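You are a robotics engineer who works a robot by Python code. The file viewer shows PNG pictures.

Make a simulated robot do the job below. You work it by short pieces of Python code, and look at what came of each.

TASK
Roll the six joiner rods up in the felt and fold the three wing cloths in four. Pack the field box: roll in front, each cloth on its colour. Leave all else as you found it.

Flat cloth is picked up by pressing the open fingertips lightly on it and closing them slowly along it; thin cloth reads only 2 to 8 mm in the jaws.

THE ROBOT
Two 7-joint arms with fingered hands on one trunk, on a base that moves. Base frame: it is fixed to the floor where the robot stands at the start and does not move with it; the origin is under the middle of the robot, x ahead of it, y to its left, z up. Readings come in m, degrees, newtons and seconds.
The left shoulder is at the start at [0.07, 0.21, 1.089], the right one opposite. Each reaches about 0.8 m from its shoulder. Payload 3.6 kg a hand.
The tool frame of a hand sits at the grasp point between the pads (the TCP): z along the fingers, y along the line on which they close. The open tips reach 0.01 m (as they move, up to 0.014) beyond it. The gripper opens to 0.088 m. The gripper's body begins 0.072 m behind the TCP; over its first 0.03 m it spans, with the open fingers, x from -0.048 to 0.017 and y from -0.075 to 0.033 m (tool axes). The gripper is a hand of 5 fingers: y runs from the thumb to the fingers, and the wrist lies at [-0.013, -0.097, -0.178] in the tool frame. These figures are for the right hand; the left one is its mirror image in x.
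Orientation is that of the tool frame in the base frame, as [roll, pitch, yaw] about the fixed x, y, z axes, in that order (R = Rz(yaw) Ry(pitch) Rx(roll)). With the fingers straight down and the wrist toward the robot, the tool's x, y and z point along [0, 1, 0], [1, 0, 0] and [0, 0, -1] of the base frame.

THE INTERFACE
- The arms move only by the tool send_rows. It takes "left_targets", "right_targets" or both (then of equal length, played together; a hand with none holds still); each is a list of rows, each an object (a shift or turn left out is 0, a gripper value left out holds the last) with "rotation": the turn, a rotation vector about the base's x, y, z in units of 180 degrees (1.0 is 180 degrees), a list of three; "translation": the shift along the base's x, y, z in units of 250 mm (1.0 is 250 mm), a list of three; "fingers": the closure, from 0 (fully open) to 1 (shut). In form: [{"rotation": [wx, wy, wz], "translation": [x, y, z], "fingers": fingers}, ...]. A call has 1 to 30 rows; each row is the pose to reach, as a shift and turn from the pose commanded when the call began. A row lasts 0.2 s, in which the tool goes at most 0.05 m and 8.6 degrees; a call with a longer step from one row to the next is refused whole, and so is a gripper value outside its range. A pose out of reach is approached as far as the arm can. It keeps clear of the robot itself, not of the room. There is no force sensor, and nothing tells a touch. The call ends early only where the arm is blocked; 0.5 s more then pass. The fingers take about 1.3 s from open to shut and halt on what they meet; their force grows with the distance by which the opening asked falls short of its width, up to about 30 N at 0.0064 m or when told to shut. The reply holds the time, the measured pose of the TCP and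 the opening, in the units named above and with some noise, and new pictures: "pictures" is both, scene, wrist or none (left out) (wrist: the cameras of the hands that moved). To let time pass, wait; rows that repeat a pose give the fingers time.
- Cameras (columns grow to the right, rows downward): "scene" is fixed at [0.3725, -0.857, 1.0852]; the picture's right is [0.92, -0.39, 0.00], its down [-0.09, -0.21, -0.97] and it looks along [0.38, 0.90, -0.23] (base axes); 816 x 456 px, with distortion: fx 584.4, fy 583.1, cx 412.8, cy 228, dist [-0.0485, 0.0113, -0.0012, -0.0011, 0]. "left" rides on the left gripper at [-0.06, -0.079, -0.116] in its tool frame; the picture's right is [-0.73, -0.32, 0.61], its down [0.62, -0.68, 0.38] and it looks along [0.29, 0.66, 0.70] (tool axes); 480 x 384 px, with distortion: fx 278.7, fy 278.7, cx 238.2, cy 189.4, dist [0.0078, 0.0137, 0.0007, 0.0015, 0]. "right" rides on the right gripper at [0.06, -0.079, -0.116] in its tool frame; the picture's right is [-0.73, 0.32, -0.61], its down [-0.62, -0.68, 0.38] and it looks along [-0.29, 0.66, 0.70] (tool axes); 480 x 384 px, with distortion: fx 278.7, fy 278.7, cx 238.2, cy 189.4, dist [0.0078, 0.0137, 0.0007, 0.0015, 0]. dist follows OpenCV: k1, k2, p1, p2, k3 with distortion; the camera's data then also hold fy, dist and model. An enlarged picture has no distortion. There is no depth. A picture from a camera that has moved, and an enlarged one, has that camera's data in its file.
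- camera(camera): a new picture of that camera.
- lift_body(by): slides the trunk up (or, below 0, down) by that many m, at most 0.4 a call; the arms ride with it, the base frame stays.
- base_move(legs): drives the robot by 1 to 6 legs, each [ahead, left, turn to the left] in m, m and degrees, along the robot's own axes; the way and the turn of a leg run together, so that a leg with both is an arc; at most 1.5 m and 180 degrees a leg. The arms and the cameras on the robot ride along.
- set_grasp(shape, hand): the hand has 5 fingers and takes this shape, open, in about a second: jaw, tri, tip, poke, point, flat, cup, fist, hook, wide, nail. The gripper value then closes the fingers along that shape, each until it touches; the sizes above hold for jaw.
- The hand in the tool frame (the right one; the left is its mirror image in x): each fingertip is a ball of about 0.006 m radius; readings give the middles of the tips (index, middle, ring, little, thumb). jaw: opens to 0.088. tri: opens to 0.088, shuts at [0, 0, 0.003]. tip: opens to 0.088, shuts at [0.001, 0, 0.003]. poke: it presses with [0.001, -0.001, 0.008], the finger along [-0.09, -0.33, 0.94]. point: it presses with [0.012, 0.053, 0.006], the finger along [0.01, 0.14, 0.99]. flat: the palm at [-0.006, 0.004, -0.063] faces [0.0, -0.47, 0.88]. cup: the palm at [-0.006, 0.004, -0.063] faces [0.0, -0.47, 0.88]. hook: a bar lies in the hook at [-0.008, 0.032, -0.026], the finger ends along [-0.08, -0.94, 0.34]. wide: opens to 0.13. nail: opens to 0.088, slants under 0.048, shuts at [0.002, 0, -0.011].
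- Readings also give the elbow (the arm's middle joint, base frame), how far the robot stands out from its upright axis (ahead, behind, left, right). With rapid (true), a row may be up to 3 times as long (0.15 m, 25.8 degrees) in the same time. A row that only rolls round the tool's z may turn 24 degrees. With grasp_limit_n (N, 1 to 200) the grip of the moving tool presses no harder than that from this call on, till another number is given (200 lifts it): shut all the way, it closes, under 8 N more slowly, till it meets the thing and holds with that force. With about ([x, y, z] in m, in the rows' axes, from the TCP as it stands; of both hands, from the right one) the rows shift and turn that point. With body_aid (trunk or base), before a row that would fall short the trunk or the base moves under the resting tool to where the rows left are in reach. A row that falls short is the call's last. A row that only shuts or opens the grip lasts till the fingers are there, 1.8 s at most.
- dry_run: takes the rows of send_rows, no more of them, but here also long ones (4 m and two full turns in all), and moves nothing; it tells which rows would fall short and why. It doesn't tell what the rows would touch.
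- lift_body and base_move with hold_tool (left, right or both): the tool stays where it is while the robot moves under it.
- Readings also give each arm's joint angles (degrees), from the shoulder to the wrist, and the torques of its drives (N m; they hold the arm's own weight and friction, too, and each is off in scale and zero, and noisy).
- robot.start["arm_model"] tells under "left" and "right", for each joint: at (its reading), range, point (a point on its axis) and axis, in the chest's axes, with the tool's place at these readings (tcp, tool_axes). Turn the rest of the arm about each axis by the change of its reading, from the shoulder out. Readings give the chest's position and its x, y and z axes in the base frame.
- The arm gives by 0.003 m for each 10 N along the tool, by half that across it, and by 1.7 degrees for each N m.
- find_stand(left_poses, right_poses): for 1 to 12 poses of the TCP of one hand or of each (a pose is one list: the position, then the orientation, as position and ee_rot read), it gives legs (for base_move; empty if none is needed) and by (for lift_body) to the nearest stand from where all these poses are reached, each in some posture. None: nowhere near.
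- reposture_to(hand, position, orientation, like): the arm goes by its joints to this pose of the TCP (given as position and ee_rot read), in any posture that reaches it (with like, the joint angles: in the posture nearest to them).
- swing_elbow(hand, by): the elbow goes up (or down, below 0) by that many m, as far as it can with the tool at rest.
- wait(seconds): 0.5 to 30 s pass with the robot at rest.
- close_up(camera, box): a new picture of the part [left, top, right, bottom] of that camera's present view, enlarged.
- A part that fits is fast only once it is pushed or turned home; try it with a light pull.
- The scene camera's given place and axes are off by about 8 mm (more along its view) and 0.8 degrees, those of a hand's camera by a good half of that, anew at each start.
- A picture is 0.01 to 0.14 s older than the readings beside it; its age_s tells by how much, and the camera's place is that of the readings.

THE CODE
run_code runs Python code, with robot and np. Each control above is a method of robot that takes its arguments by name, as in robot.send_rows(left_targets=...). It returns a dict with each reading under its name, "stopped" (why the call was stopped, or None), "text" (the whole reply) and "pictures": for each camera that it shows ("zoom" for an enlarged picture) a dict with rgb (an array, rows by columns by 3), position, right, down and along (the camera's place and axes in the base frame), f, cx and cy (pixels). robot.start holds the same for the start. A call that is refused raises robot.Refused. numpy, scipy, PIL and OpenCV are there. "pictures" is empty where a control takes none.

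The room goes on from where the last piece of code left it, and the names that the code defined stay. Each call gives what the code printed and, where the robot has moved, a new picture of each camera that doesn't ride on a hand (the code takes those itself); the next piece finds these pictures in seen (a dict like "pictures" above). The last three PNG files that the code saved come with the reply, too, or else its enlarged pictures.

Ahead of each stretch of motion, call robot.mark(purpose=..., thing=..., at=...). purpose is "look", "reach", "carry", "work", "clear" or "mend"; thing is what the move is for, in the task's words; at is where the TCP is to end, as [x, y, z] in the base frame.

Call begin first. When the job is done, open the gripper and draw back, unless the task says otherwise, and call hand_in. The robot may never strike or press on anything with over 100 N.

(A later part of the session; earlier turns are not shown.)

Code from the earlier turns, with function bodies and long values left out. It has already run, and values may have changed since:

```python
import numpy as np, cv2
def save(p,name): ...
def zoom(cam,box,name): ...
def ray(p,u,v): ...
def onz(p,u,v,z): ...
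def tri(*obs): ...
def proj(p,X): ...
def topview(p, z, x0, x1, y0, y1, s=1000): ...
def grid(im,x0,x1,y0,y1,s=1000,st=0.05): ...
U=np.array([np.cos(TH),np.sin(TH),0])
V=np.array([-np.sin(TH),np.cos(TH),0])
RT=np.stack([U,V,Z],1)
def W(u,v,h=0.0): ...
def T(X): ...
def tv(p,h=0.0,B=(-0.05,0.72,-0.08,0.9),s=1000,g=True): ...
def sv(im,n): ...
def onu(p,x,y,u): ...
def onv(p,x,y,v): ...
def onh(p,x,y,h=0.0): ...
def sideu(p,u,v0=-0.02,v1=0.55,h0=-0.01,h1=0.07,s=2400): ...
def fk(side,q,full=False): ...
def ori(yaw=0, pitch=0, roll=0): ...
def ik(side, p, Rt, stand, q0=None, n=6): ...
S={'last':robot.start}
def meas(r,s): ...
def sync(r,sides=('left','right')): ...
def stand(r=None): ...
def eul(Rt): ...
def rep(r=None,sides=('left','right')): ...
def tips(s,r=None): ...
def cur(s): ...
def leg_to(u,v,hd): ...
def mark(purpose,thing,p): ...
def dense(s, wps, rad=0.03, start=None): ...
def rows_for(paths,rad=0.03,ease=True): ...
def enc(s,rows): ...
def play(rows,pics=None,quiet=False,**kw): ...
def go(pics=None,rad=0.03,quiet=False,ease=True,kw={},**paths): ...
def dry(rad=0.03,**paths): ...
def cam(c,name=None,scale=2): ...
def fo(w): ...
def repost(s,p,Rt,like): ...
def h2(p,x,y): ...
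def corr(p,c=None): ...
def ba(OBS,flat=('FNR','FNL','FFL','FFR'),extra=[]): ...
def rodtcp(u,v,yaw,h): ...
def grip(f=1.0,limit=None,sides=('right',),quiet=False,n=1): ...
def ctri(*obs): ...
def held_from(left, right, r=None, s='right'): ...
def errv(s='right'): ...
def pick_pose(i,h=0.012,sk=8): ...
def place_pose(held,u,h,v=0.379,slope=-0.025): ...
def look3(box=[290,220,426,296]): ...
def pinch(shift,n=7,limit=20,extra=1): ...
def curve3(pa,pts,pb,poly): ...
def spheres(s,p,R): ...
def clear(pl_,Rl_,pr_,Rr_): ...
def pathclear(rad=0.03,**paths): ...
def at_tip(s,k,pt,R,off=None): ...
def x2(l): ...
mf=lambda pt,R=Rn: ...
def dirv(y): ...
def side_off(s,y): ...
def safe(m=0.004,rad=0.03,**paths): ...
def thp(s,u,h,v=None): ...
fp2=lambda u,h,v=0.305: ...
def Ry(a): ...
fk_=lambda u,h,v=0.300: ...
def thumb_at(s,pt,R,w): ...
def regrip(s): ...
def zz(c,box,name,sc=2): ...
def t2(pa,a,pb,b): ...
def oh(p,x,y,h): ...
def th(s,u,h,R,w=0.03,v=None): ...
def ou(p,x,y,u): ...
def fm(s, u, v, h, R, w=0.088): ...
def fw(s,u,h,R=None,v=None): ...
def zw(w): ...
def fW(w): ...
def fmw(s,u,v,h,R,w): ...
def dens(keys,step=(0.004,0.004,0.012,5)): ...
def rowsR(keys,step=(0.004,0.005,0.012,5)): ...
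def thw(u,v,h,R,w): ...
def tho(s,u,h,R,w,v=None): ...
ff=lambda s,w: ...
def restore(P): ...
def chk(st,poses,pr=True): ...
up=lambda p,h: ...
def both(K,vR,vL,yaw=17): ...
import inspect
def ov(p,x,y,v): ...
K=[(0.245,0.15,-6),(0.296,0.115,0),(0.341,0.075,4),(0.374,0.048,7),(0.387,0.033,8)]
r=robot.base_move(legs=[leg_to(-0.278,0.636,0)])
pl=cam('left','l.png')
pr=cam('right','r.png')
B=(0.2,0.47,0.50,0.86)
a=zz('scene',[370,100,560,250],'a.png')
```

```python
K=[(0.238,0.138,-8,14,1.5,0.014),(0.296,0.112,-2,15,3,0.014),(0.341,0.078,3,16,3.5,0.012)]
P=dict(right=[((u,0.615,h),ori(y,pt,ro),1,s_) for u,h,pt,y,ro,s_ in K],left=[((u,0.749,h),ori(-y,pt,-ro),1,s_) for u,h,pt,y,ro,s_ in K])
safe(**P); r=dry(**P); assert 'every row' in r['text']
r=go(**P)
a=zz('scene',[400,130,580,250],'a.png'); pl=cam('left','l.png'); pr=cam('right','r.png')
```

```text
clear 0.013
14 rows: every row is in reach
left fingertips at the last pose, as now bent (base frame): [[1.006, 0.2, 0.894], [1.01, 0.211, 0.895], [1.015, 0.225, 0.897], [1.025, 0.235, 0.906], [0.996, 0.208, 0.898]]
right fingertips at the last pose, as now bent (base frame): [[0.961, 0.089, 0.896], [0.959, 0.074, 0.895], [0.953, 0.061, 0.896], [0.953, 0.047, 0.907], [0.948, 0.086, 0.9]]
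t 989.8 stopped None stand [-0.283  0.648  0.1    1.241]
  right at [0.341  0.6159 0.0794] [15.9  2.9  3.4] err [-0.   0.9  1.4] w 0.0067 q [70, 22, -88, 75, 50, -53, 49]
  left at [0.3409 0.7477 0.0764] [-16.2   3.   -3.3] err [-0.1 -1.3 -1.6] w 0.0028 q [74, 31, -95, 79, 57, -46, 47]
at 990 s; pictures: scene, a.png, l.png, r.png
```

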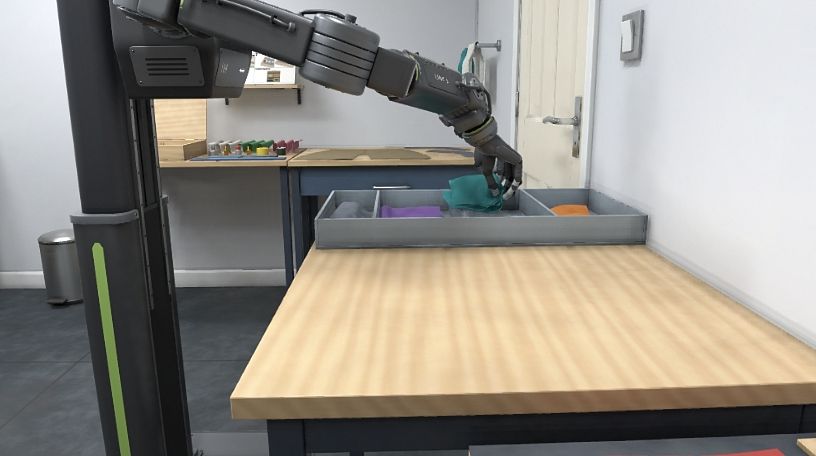

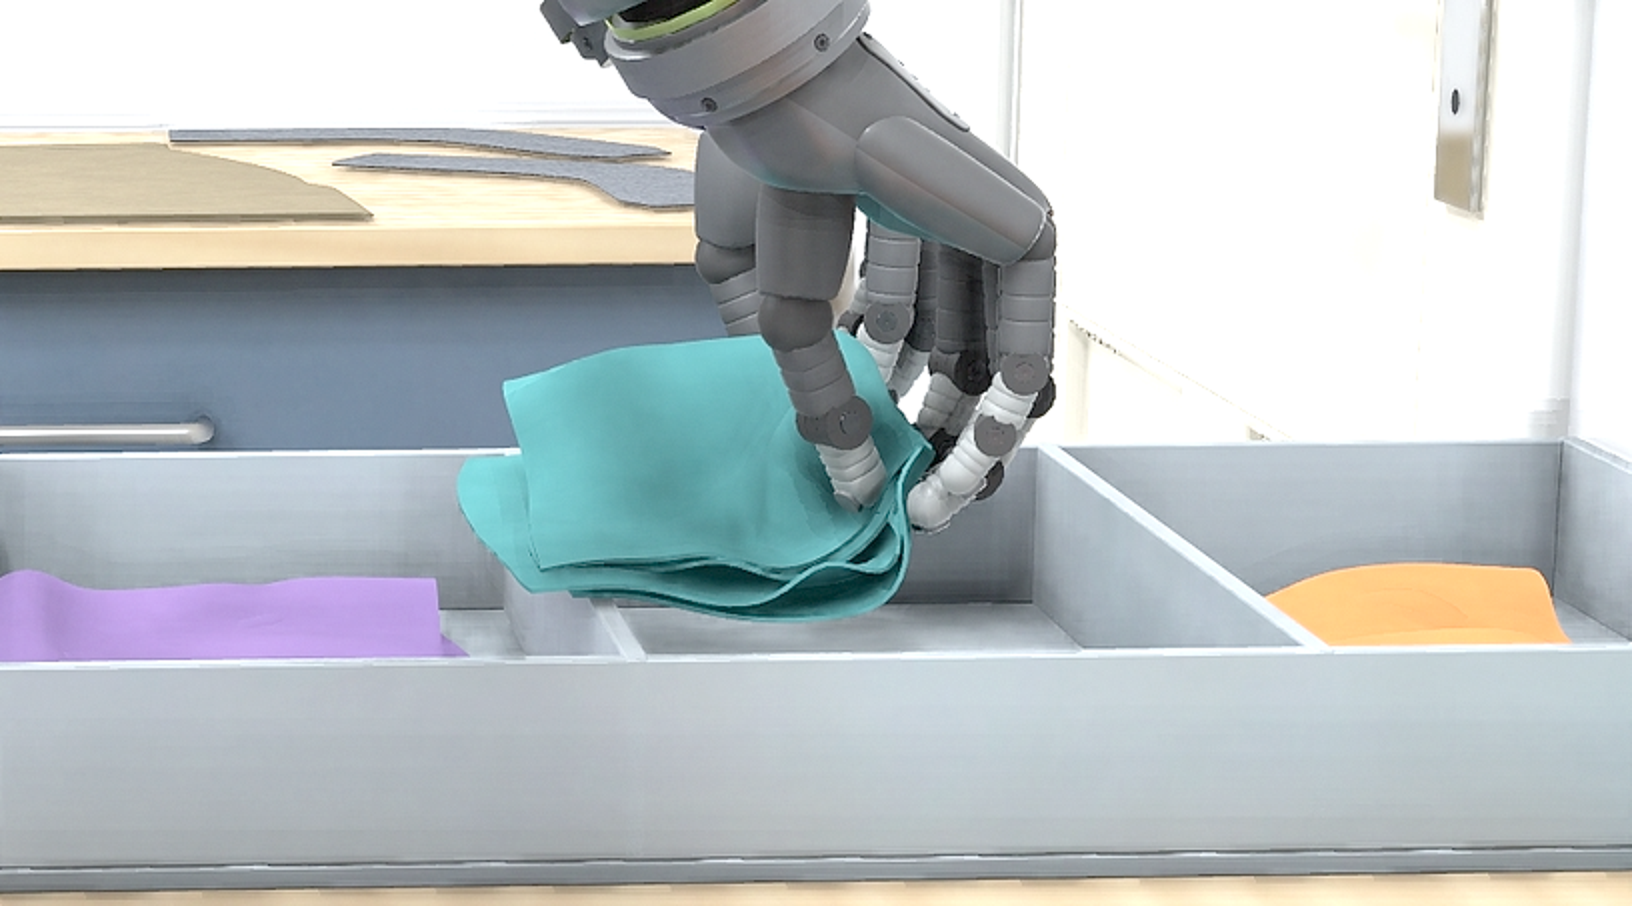

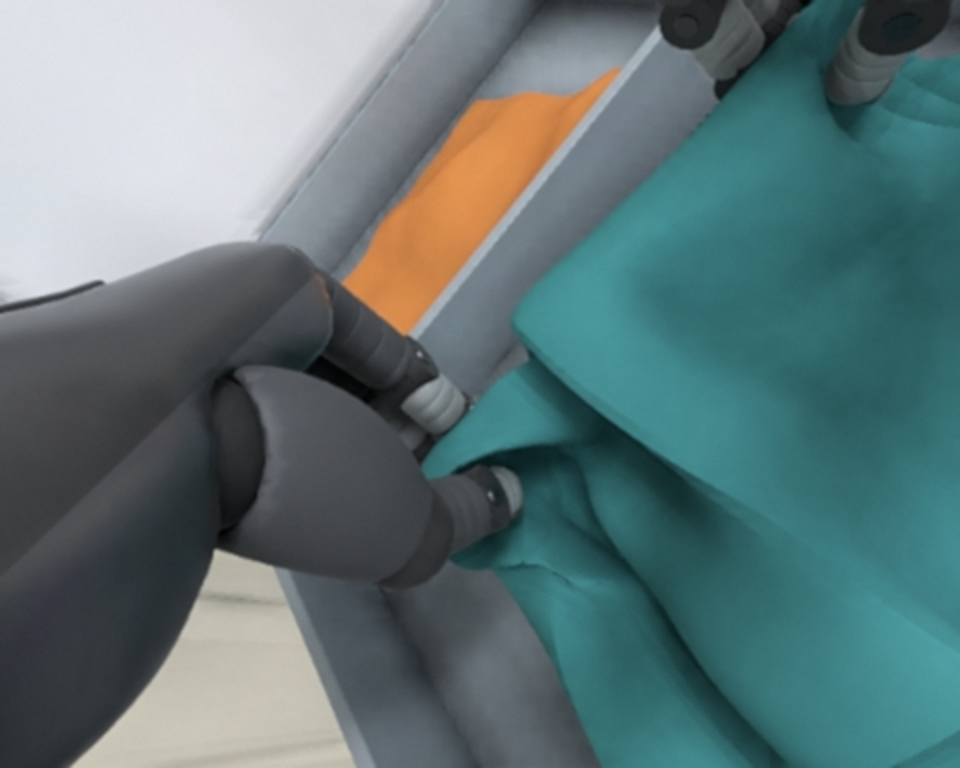

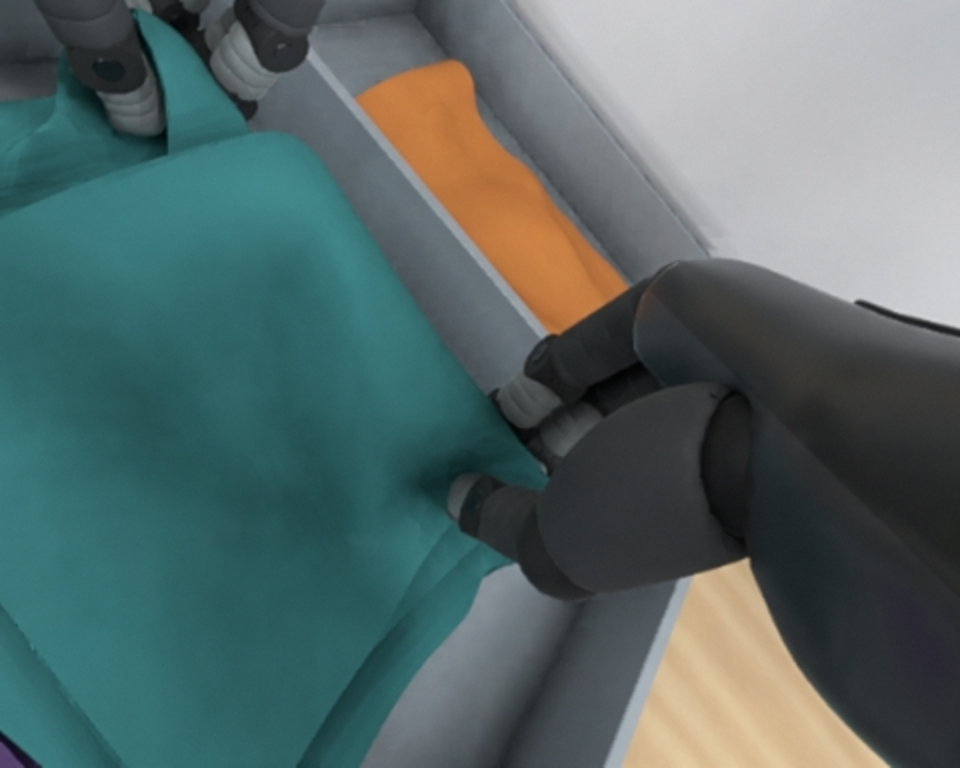

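```python
K=[(0.376,0.054,6,16,3.5,0.010),(0.389,0.036,7,16,3.5,0.007)]
P=dict(right=[((u,0.615,h),ori(y,pt,ro),1,s_) for u,h,pt,y,ro,s_ in K],left=[((u,0.7505,h+0.002),ori(-y,pt,-ro),1,s_) for u,h,pt,y,ro,s_ in K])
safe(**P); r=go(**P)
a=zz('scene',[420,150,600,250],'a.png'); pl=cam('left','l.png'); pr=cam('right','r.png')
```

```text
clear 0.014
t 992.0 stopped None stand [-0.283  0.648  0.1    1.241]
  right at [0.3888 0.6155 0.0391] [15.8  6.7  3.8] err [-0.2  0.5  3.1] w 0.0064 q [68, 7, -85, 43, 63, -46, 27]
  left at [0.3876 0.749  0.0405] [-16.    6.6  -3.3] err [-1.4 -1.5  2.5] w 0.0029 q [71, 18, -92, 50, 71, -43, 25]
at 992 s; pictures: scene, a.png, l.png, r.png
```

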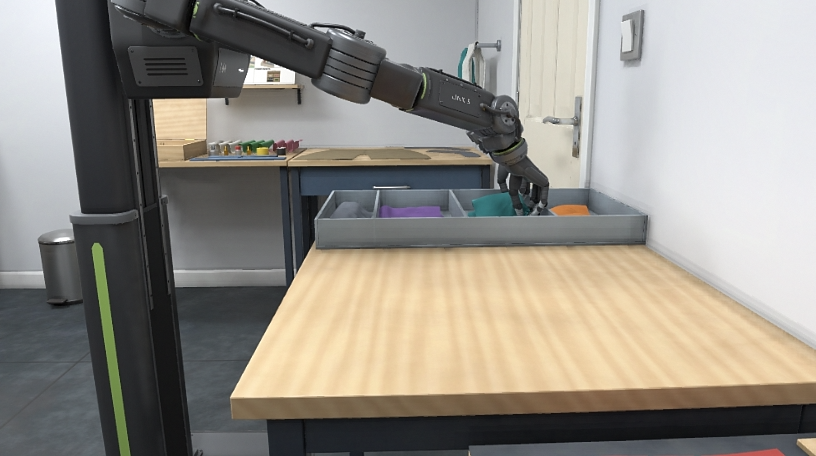

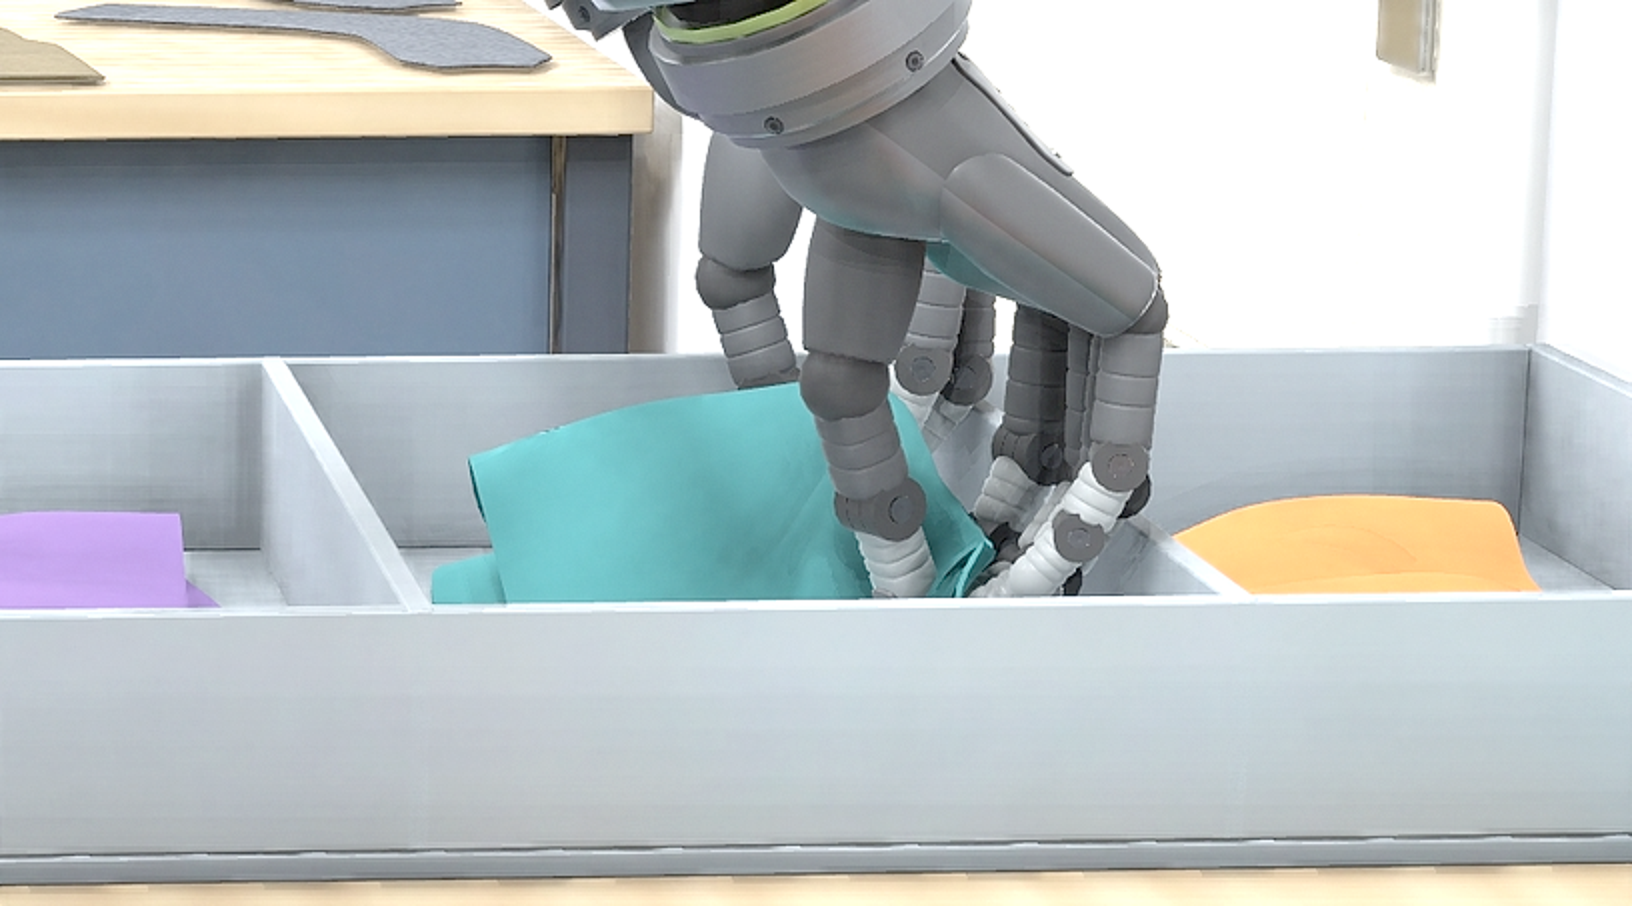

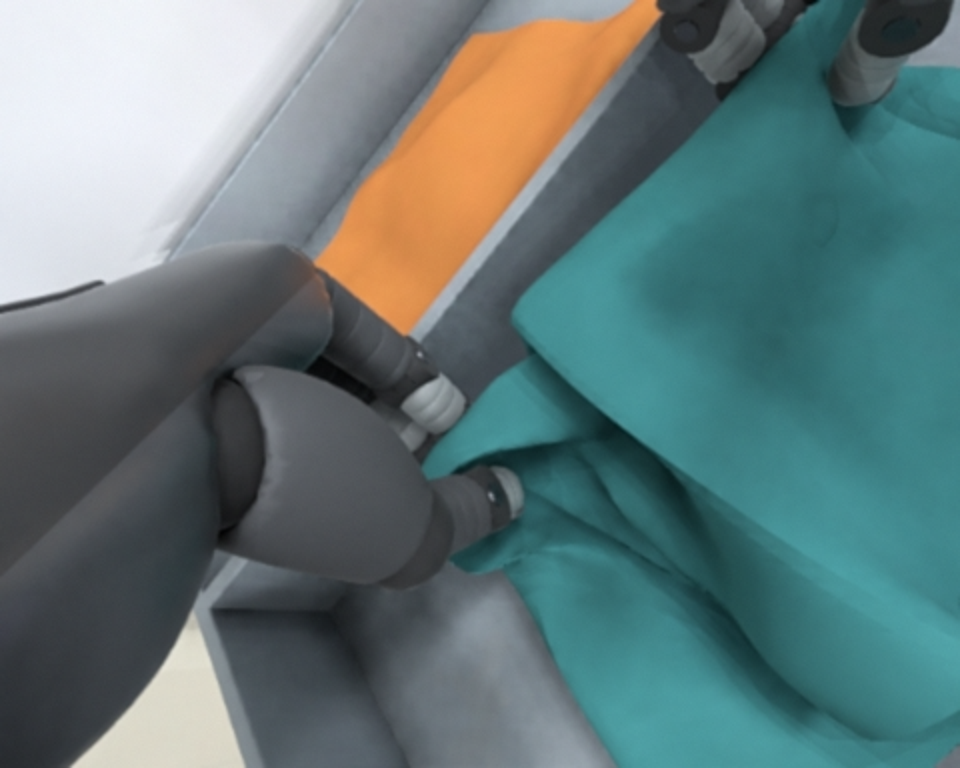

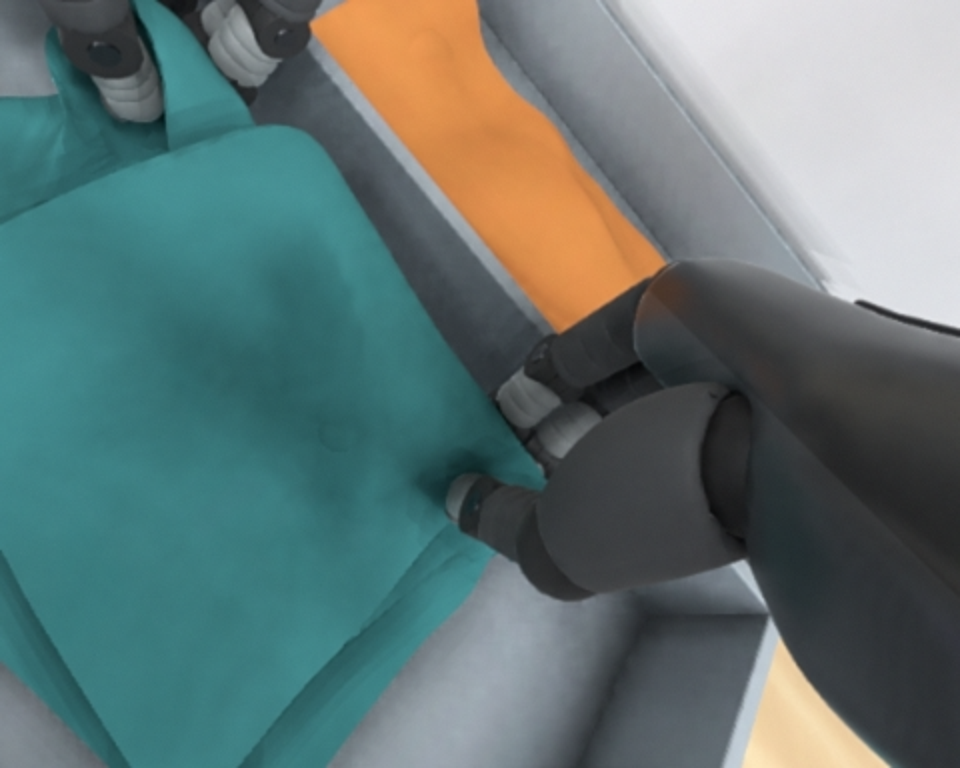

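```python
mark('clear','teal wing cloth',(0.35,0.79,0.12))
p,R=cur('left'); f=fo(0.034)
P=dict(left=[(p+[-0.016,0.008,0.002],R,f,0.003),(p+[-0.018,0.018,0.03],R,f,0.007),(p+[-0.035,0.03,0.085],ori(-14,5,0),fo(0.05),0.018)])
safe(**P); r=go(**P)
a=zz('scene',[420,150,600,250],'a.png'); pl=cam('left','l.png'); pr=cam('right','r.png')
```

```text
clear 0.014
t 995.7 stopped None stand [-0.283  0.648  0.1    1.24 ]
  left at [0.3532 0.7786 0.1241] [-13.8   4.7   0.4] err [-0.8 -1.9  1.1] w 0.0495 q [80, 33, -95, 79, 62, -53, 43]
at 996 s; pictures: scene, a.png, l.png, r.png
```

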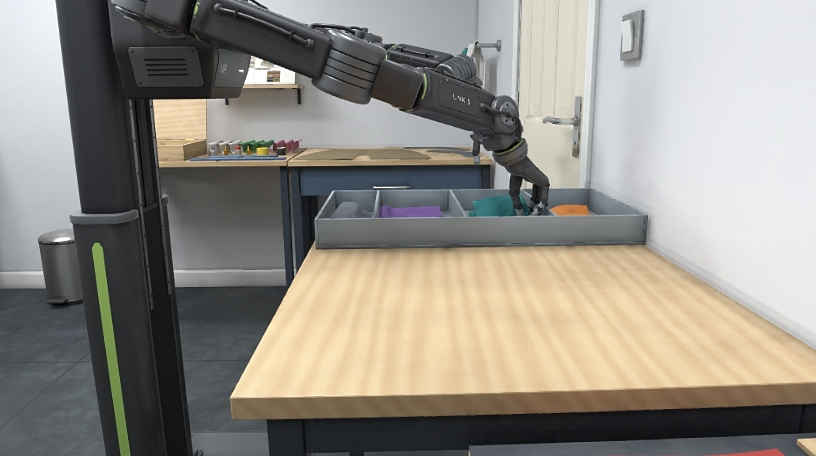

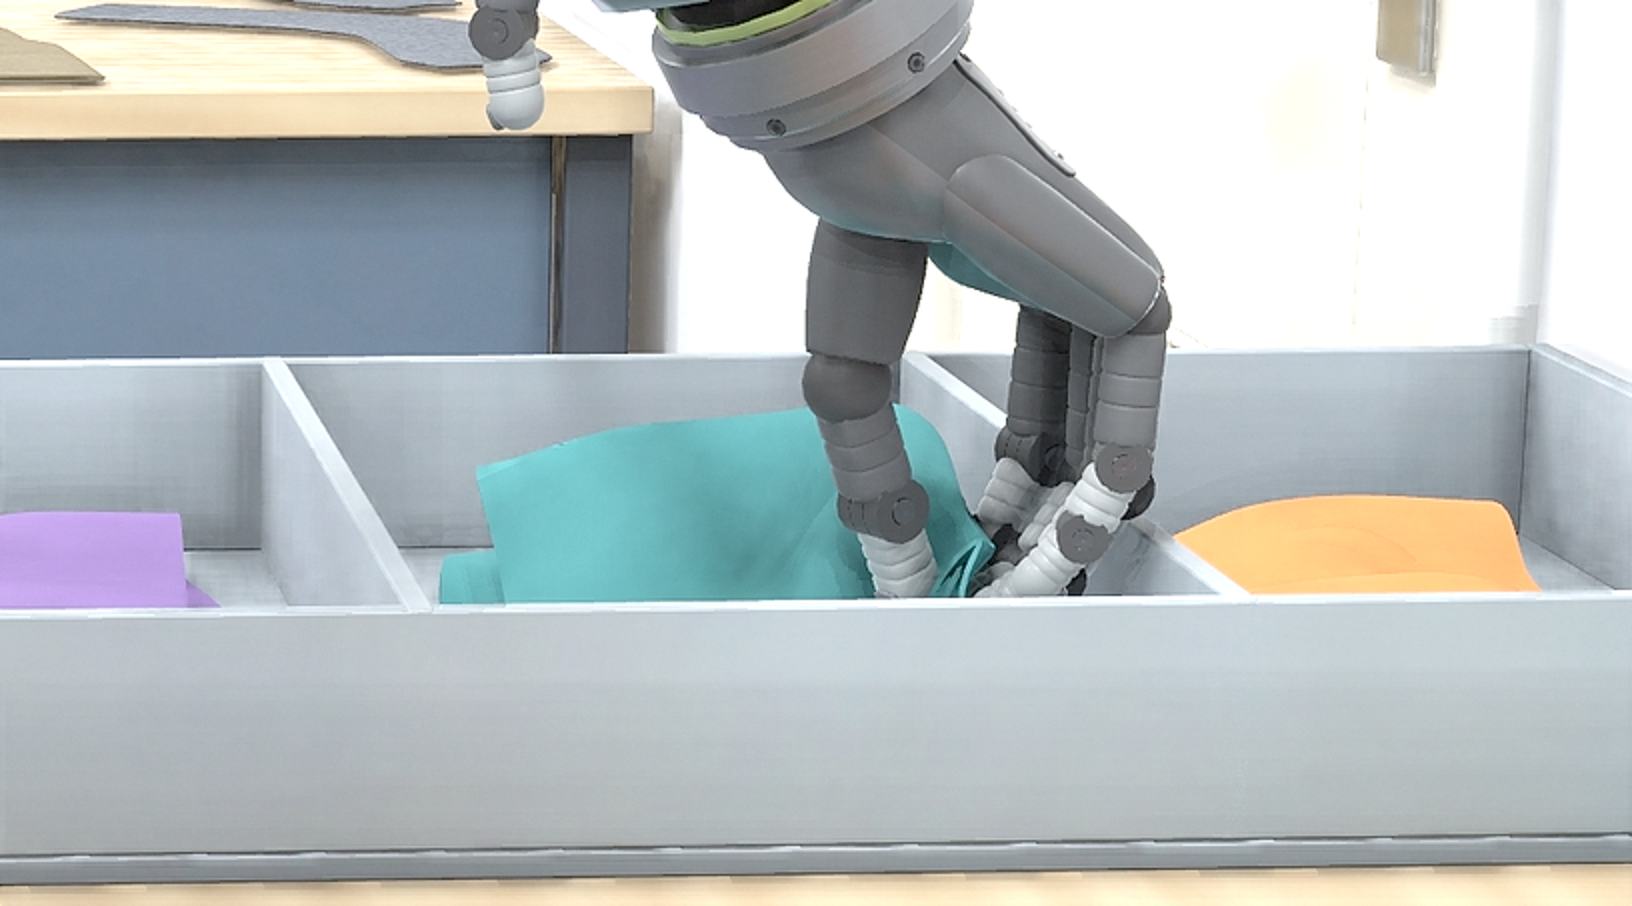

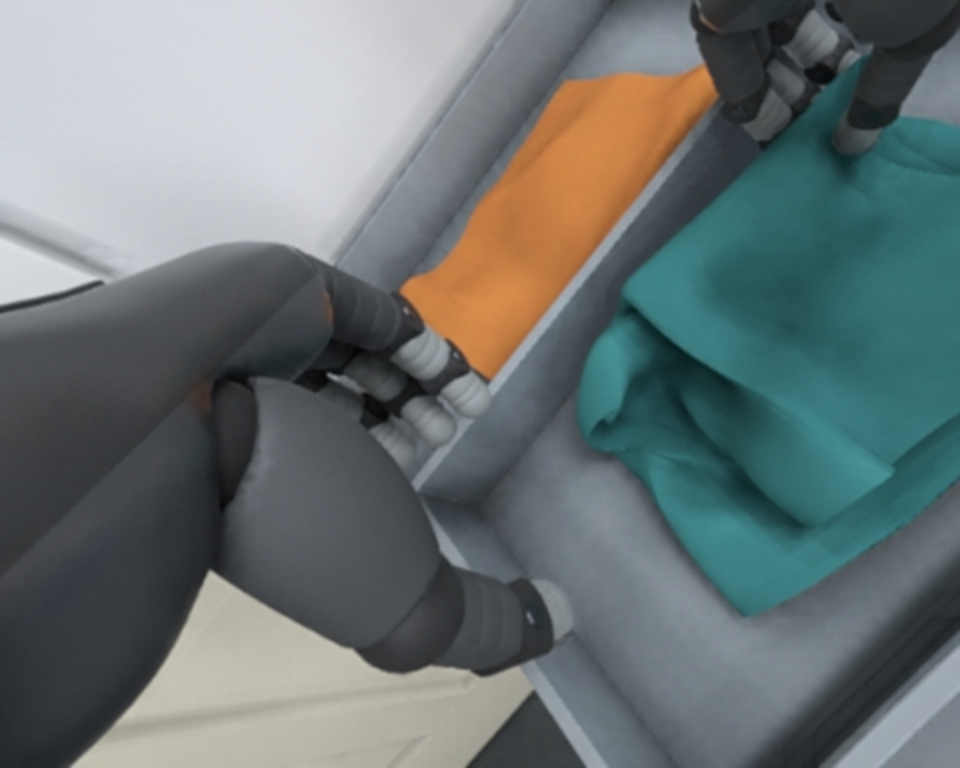

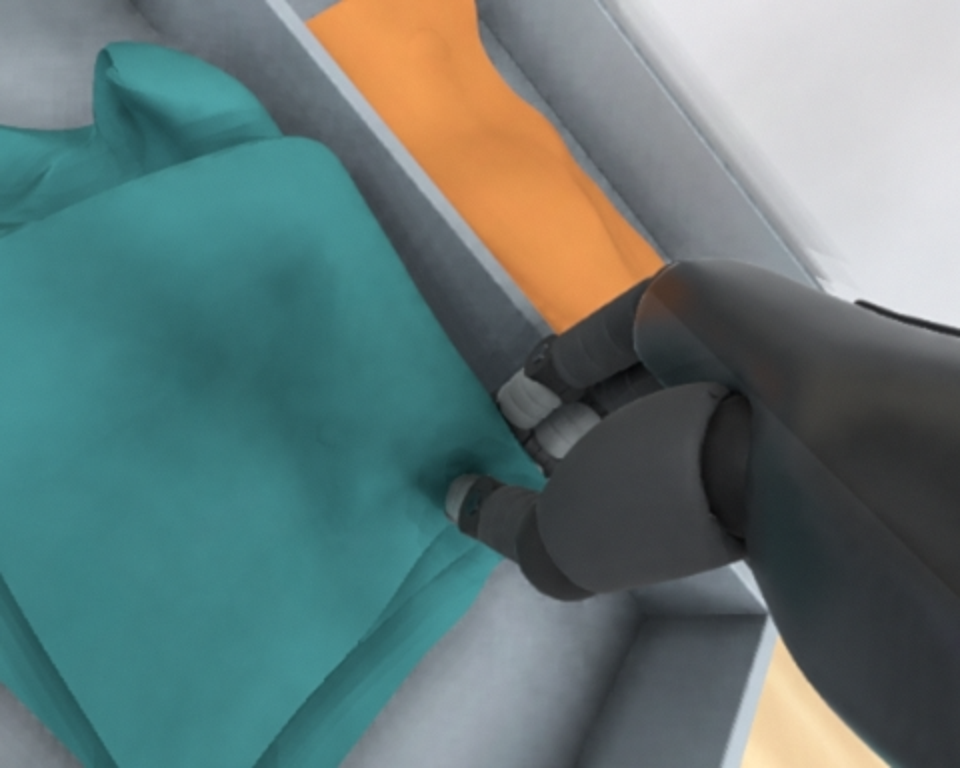

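```python
b=zz('left',[270,120,480,330],'b.png')
print('bottom near-left',oh(pl,750,615,0.01),'top tip',t2(a,(478,468),pl,(893,470)),'kink',t2(pl,(622,292),pr,(300,137)),'end',t2(pl,(590,435),pr,(105,48)))
print('roll corner',oh(pl,812,527,0.022),oh(pl,812,527,0.03))
B=(0.26,0.44,0.57,0.82)
sv(np.hstack([tv(corr(pl),0.025,B,3000),tv(corr(pr),0.025,B,3000)]),'t.png')
a4=zz('scene',[460,185,530,225],'a.png')
```

```text
bottom near-left [0.311  0.7725 0.01  ] top tip (array([0.3044, 0.7088, 0.0481]), np.float64(0.0013)) kink (array([0.4024, 0.7093, 0.0634]), np.float64(0.005)) end (array([0.3898, 0.7604, 0.0386]), np.float64(0.0005))
roll corner [0.3139 0.7347 0.022 ] [0.3125 0.7348 0.03  ]
at 996 s; pictures: b.png, t.png, a.png
```

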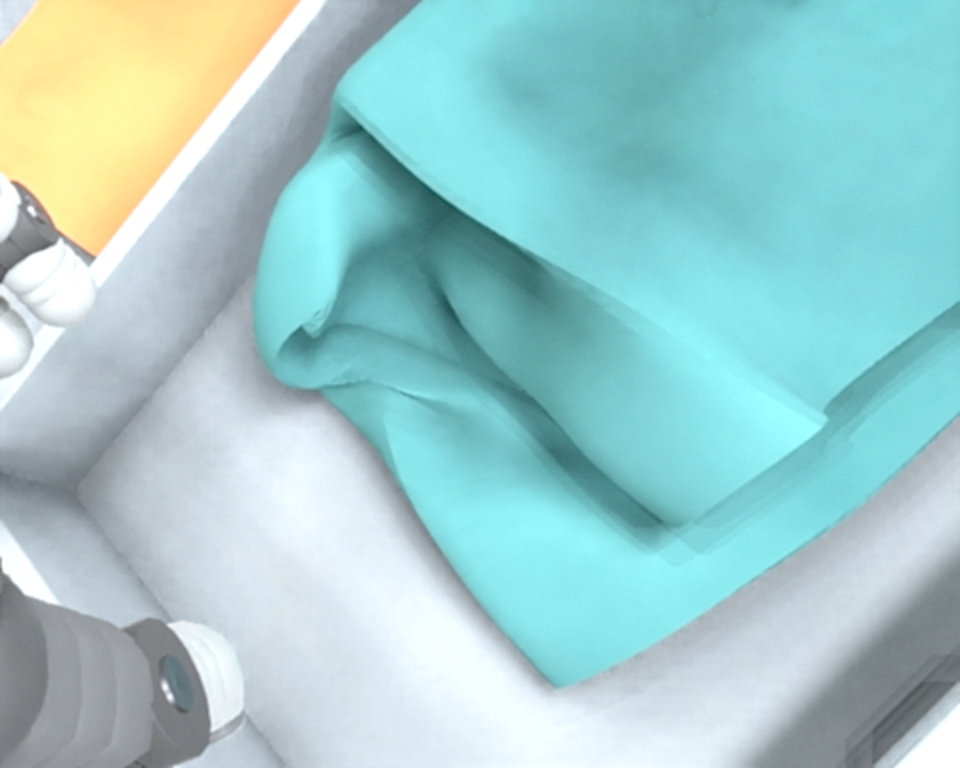

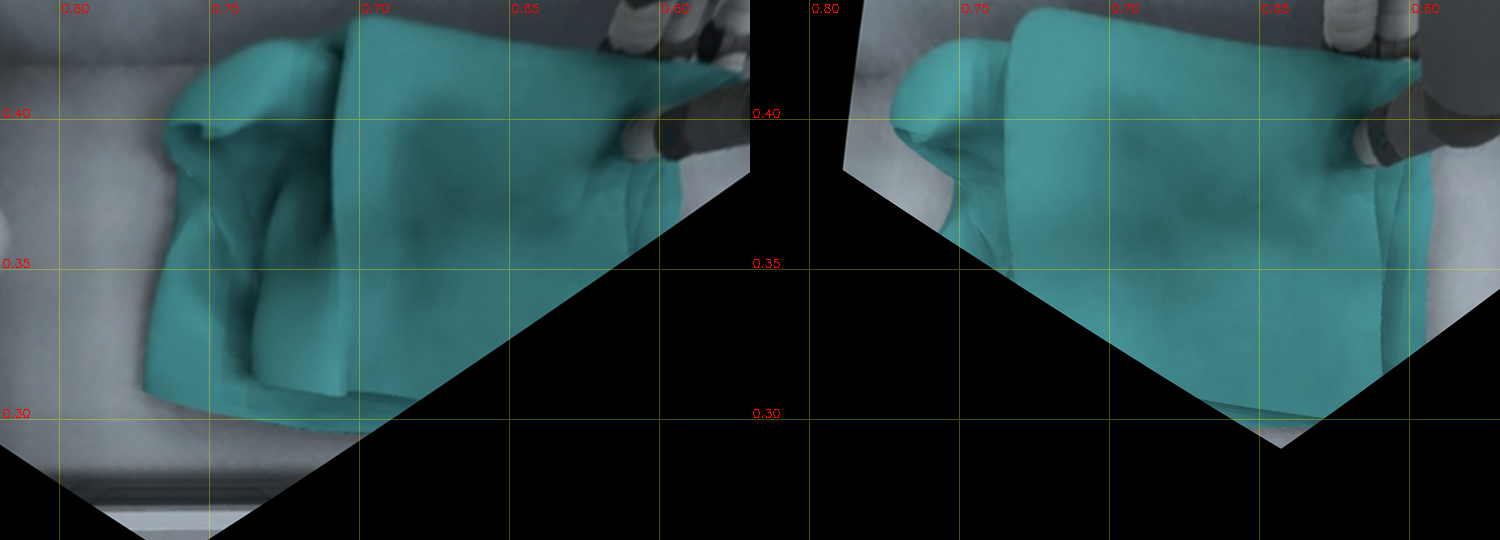

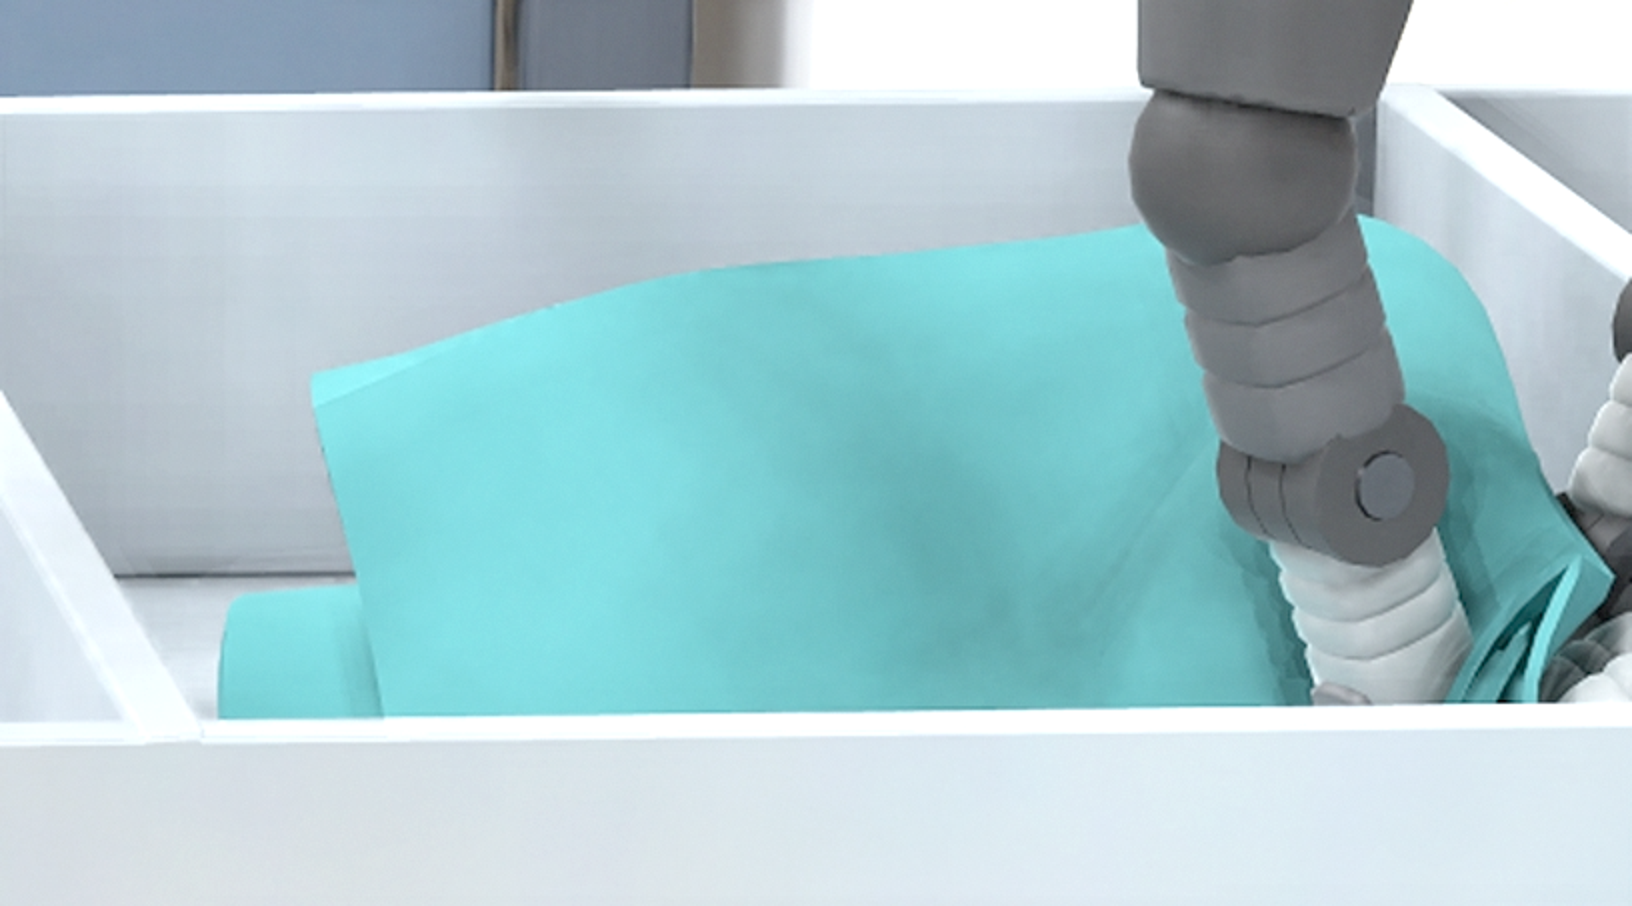

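```python
mark('mend','teal wing cloth',(0.36,0.785,0.055))
f=fo(0.068); TH=np.array([0.0,-0.0405,0.003])
def bythumb(tip,R): return np.array(tip)-R@TH
R1=ori(-15,-18,0)
P=dict(left=[(bythumb((0.292,0.735,0.11),ori(-15,-10,0)),ori(-15,-10,0),f,0.015),(bythumb((0.288,0.705,0.075),R1),R1,f,0.012)])
safe(**P); r=dry(**P); assert 'every row' in r['text']
r=go(**P); print(tips('left'), S['last']['left_fingertips'])
pl=cam('left','l.png'); b=zz('left',[240,130,480,384],'b.png'); a=zz('scene',[420,150,600,250],'a.png')
```

```text
clear 0.006
9 rows: every row is in reach
left fingertips at the last pose, as now bent (base frame): [[0.984, 0.143, 0.917], [0.993, 0.154, 0.918], [1.001, 0.166, 0.921], [1.007, 0.177, 0.931], [0.94, 0.183, 0.898]]
Traceback (most recent call last):
  File "code338", line 7, in <module>
    r=go(**P); print(tips('left'), S['last']['left_fingertips'])
  File "code12", line 85, in go
    return play(rows_for(paths,rad,ease),pics,quiet,**kw)
  File "code12", line 82, in play
    if not quiet: rep(r,list(rows))
                  ~~~^^^^^^^^^^^^^^
  File "code12", line 15, in rep
    print('t',r['clock'],'stopped',r['stopped'],'stand',np.round(stand(r),3))
                                                        ~~~~~~~~^^^^^^^^^^^^
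ValueError: setting an array element with a sequence. The requested array has an inhomogeneous shape after 1 dimensions. The detected shape was (4,) + inhomogeneous part.
at 999 s; pictures: scene
```

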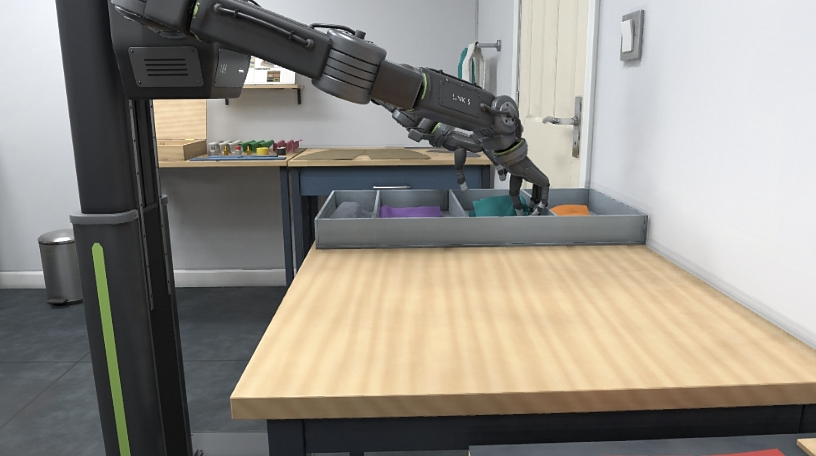

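```python
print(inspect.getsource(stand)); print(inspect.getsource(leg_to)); print(U,V,RT)
THB=TH.copy()
def bythumb(tip,R): return np.array(tip)-R@THB
print(np.degrees(np.arctan2(U[1],U[0])), S['last']['robot x, y, heading'])
import re
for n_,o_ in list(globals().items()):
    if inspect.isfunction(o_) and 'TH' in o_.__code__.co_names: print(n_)
```

```text
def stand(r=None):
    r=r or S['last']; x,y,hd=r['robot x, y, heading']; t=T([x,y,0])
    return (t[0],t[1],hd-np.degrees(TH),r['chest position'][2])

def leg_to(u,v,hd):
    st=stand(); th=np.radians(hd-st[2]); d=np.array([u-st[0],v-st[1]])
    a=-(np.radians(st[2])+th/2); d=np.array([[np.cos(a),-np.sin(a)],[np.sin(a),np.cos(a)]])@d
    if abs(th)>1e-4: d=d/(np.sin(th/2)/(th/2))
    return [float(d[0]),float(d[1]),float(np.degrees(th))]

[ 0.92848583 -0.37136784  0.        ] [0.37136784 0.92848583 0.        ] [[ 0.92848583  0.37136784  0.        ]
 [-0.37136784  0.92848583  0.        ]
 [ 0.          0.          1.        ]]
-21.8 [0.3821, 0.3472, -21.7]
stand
at 999 s; pictures: none, as the robot has not moved
```

```python
TH=float(np.arctan2(U[1],U[0])); rep(S['last']); print(tips('left'), S['last']['left_fingertips'])
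pl=cam('left','l.png'); b=zz('left',[240,130,480,384],'b.png'); a=zz('scene',[420,150,600,250],'a.png')
```

```text
t 998.5 stopped None stand [-0.283  0.648  0.1    1.24 ]
  left at [0.3236 0.6946 0.0891] [-15.  -18.3   0.2] err [-0.7 -0.6 -1.3] w 0.0687 q [68, 31, -95, 95, 12, -51, 80]
  right at [0.3887 0.6142 0.0401] [15.8  6.6  3.5] err [-0.3 -0.8  4.1] w 0.0062 q [68, 8, -85, 43, 63, -46, 28]
[[0.3602 0.6802 0.0984]
 [0.3635 0.693  0.0985]
 [0.3674 0.706  0.1018]
 [0.3669 0.7202 0.1133]
 [0.2871 0.7049 0.0739]] [[-0.0045, 0.0401, 0.0034], [0.0087, 0.04, 0.0034], [0.0223, 0.0414, 0.0004], [0.0359, 0.0411, -0.0118], [0.0005, -0.0407, 0.0025]]
at 999 s; pictures: l.png, b.png, a.png
```

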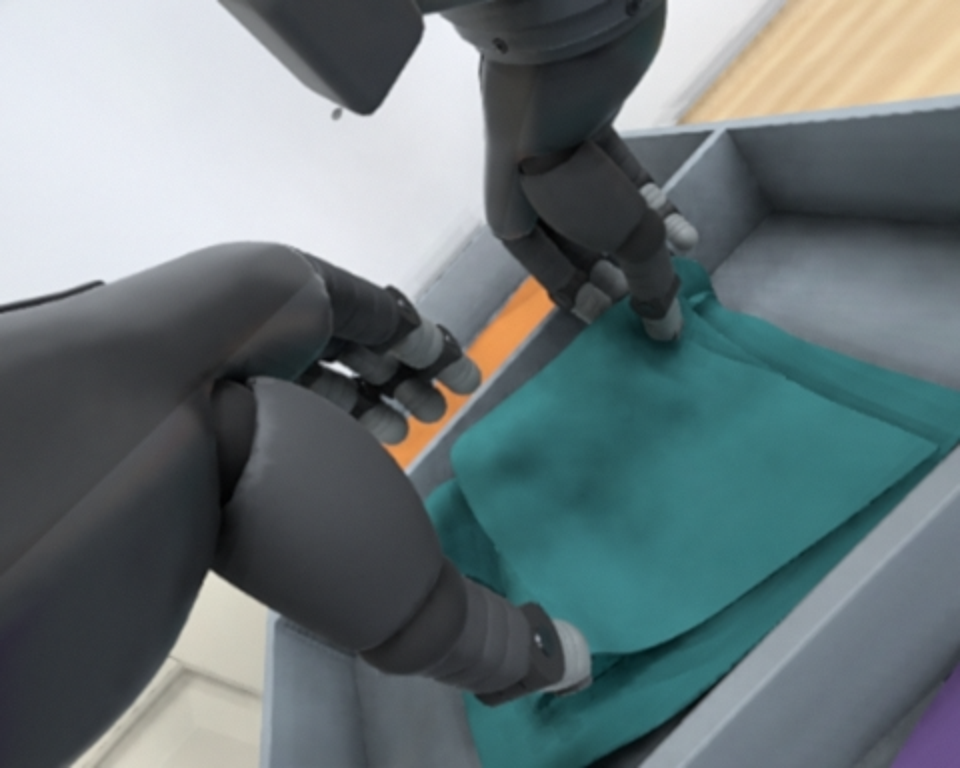

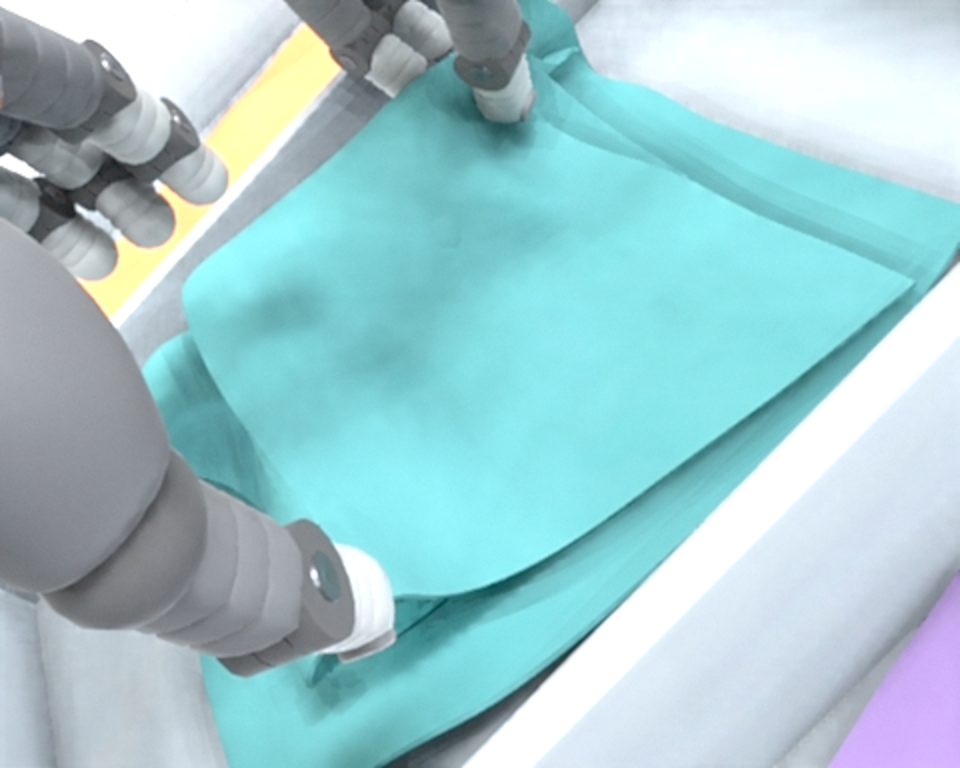

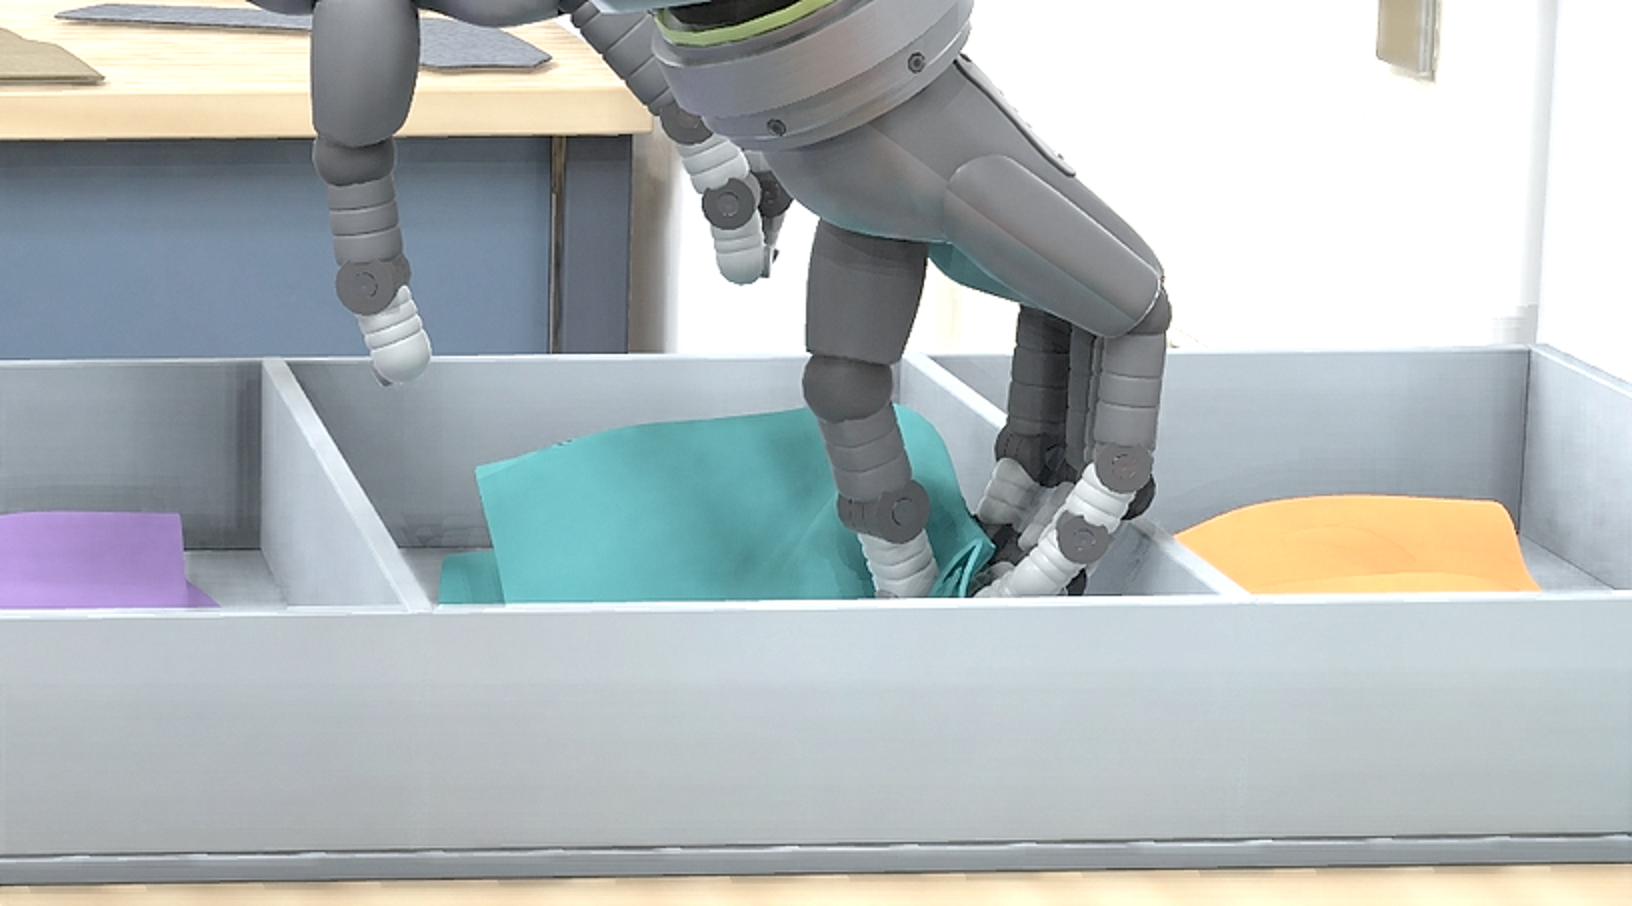

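```python
c=zz('left',[250,290,370,384],'c.png')
for nm,px,h in [('top right corner',(912,283),0.018),('foot',(310,685),0.018),('under',(445,598),0.018),('roof',(400,597),0.046),('roof2',(500,580),0.04),('roof3',(600,525),0.032),('roof4',(750,412),0.024),('bottom edge',(520,680),0.01)]:
    print(nm,oh(b,*px,h))
pr=cam('right','r.png'); d=zz('right',[0,200,240,384],'d.png')
```

```text
top right corner [0.2946 0.6084 0.018 ]
foot [0.3241 0.7464 0.018 ]
under [0.3158 0.7104 0.018 ]
roof [0.3024 0.7094 0.046 ]
roof2 [0.2955 0.6945 0.04  ]
roof3 [0.2949 0.6762 0.032 ]
roof4 [0.2951 0.6441 0.024 ]
bottom edge [0.2986 0.7093 0.01  ]
at 999 s; pictures: c.png, r.png, d.png
```

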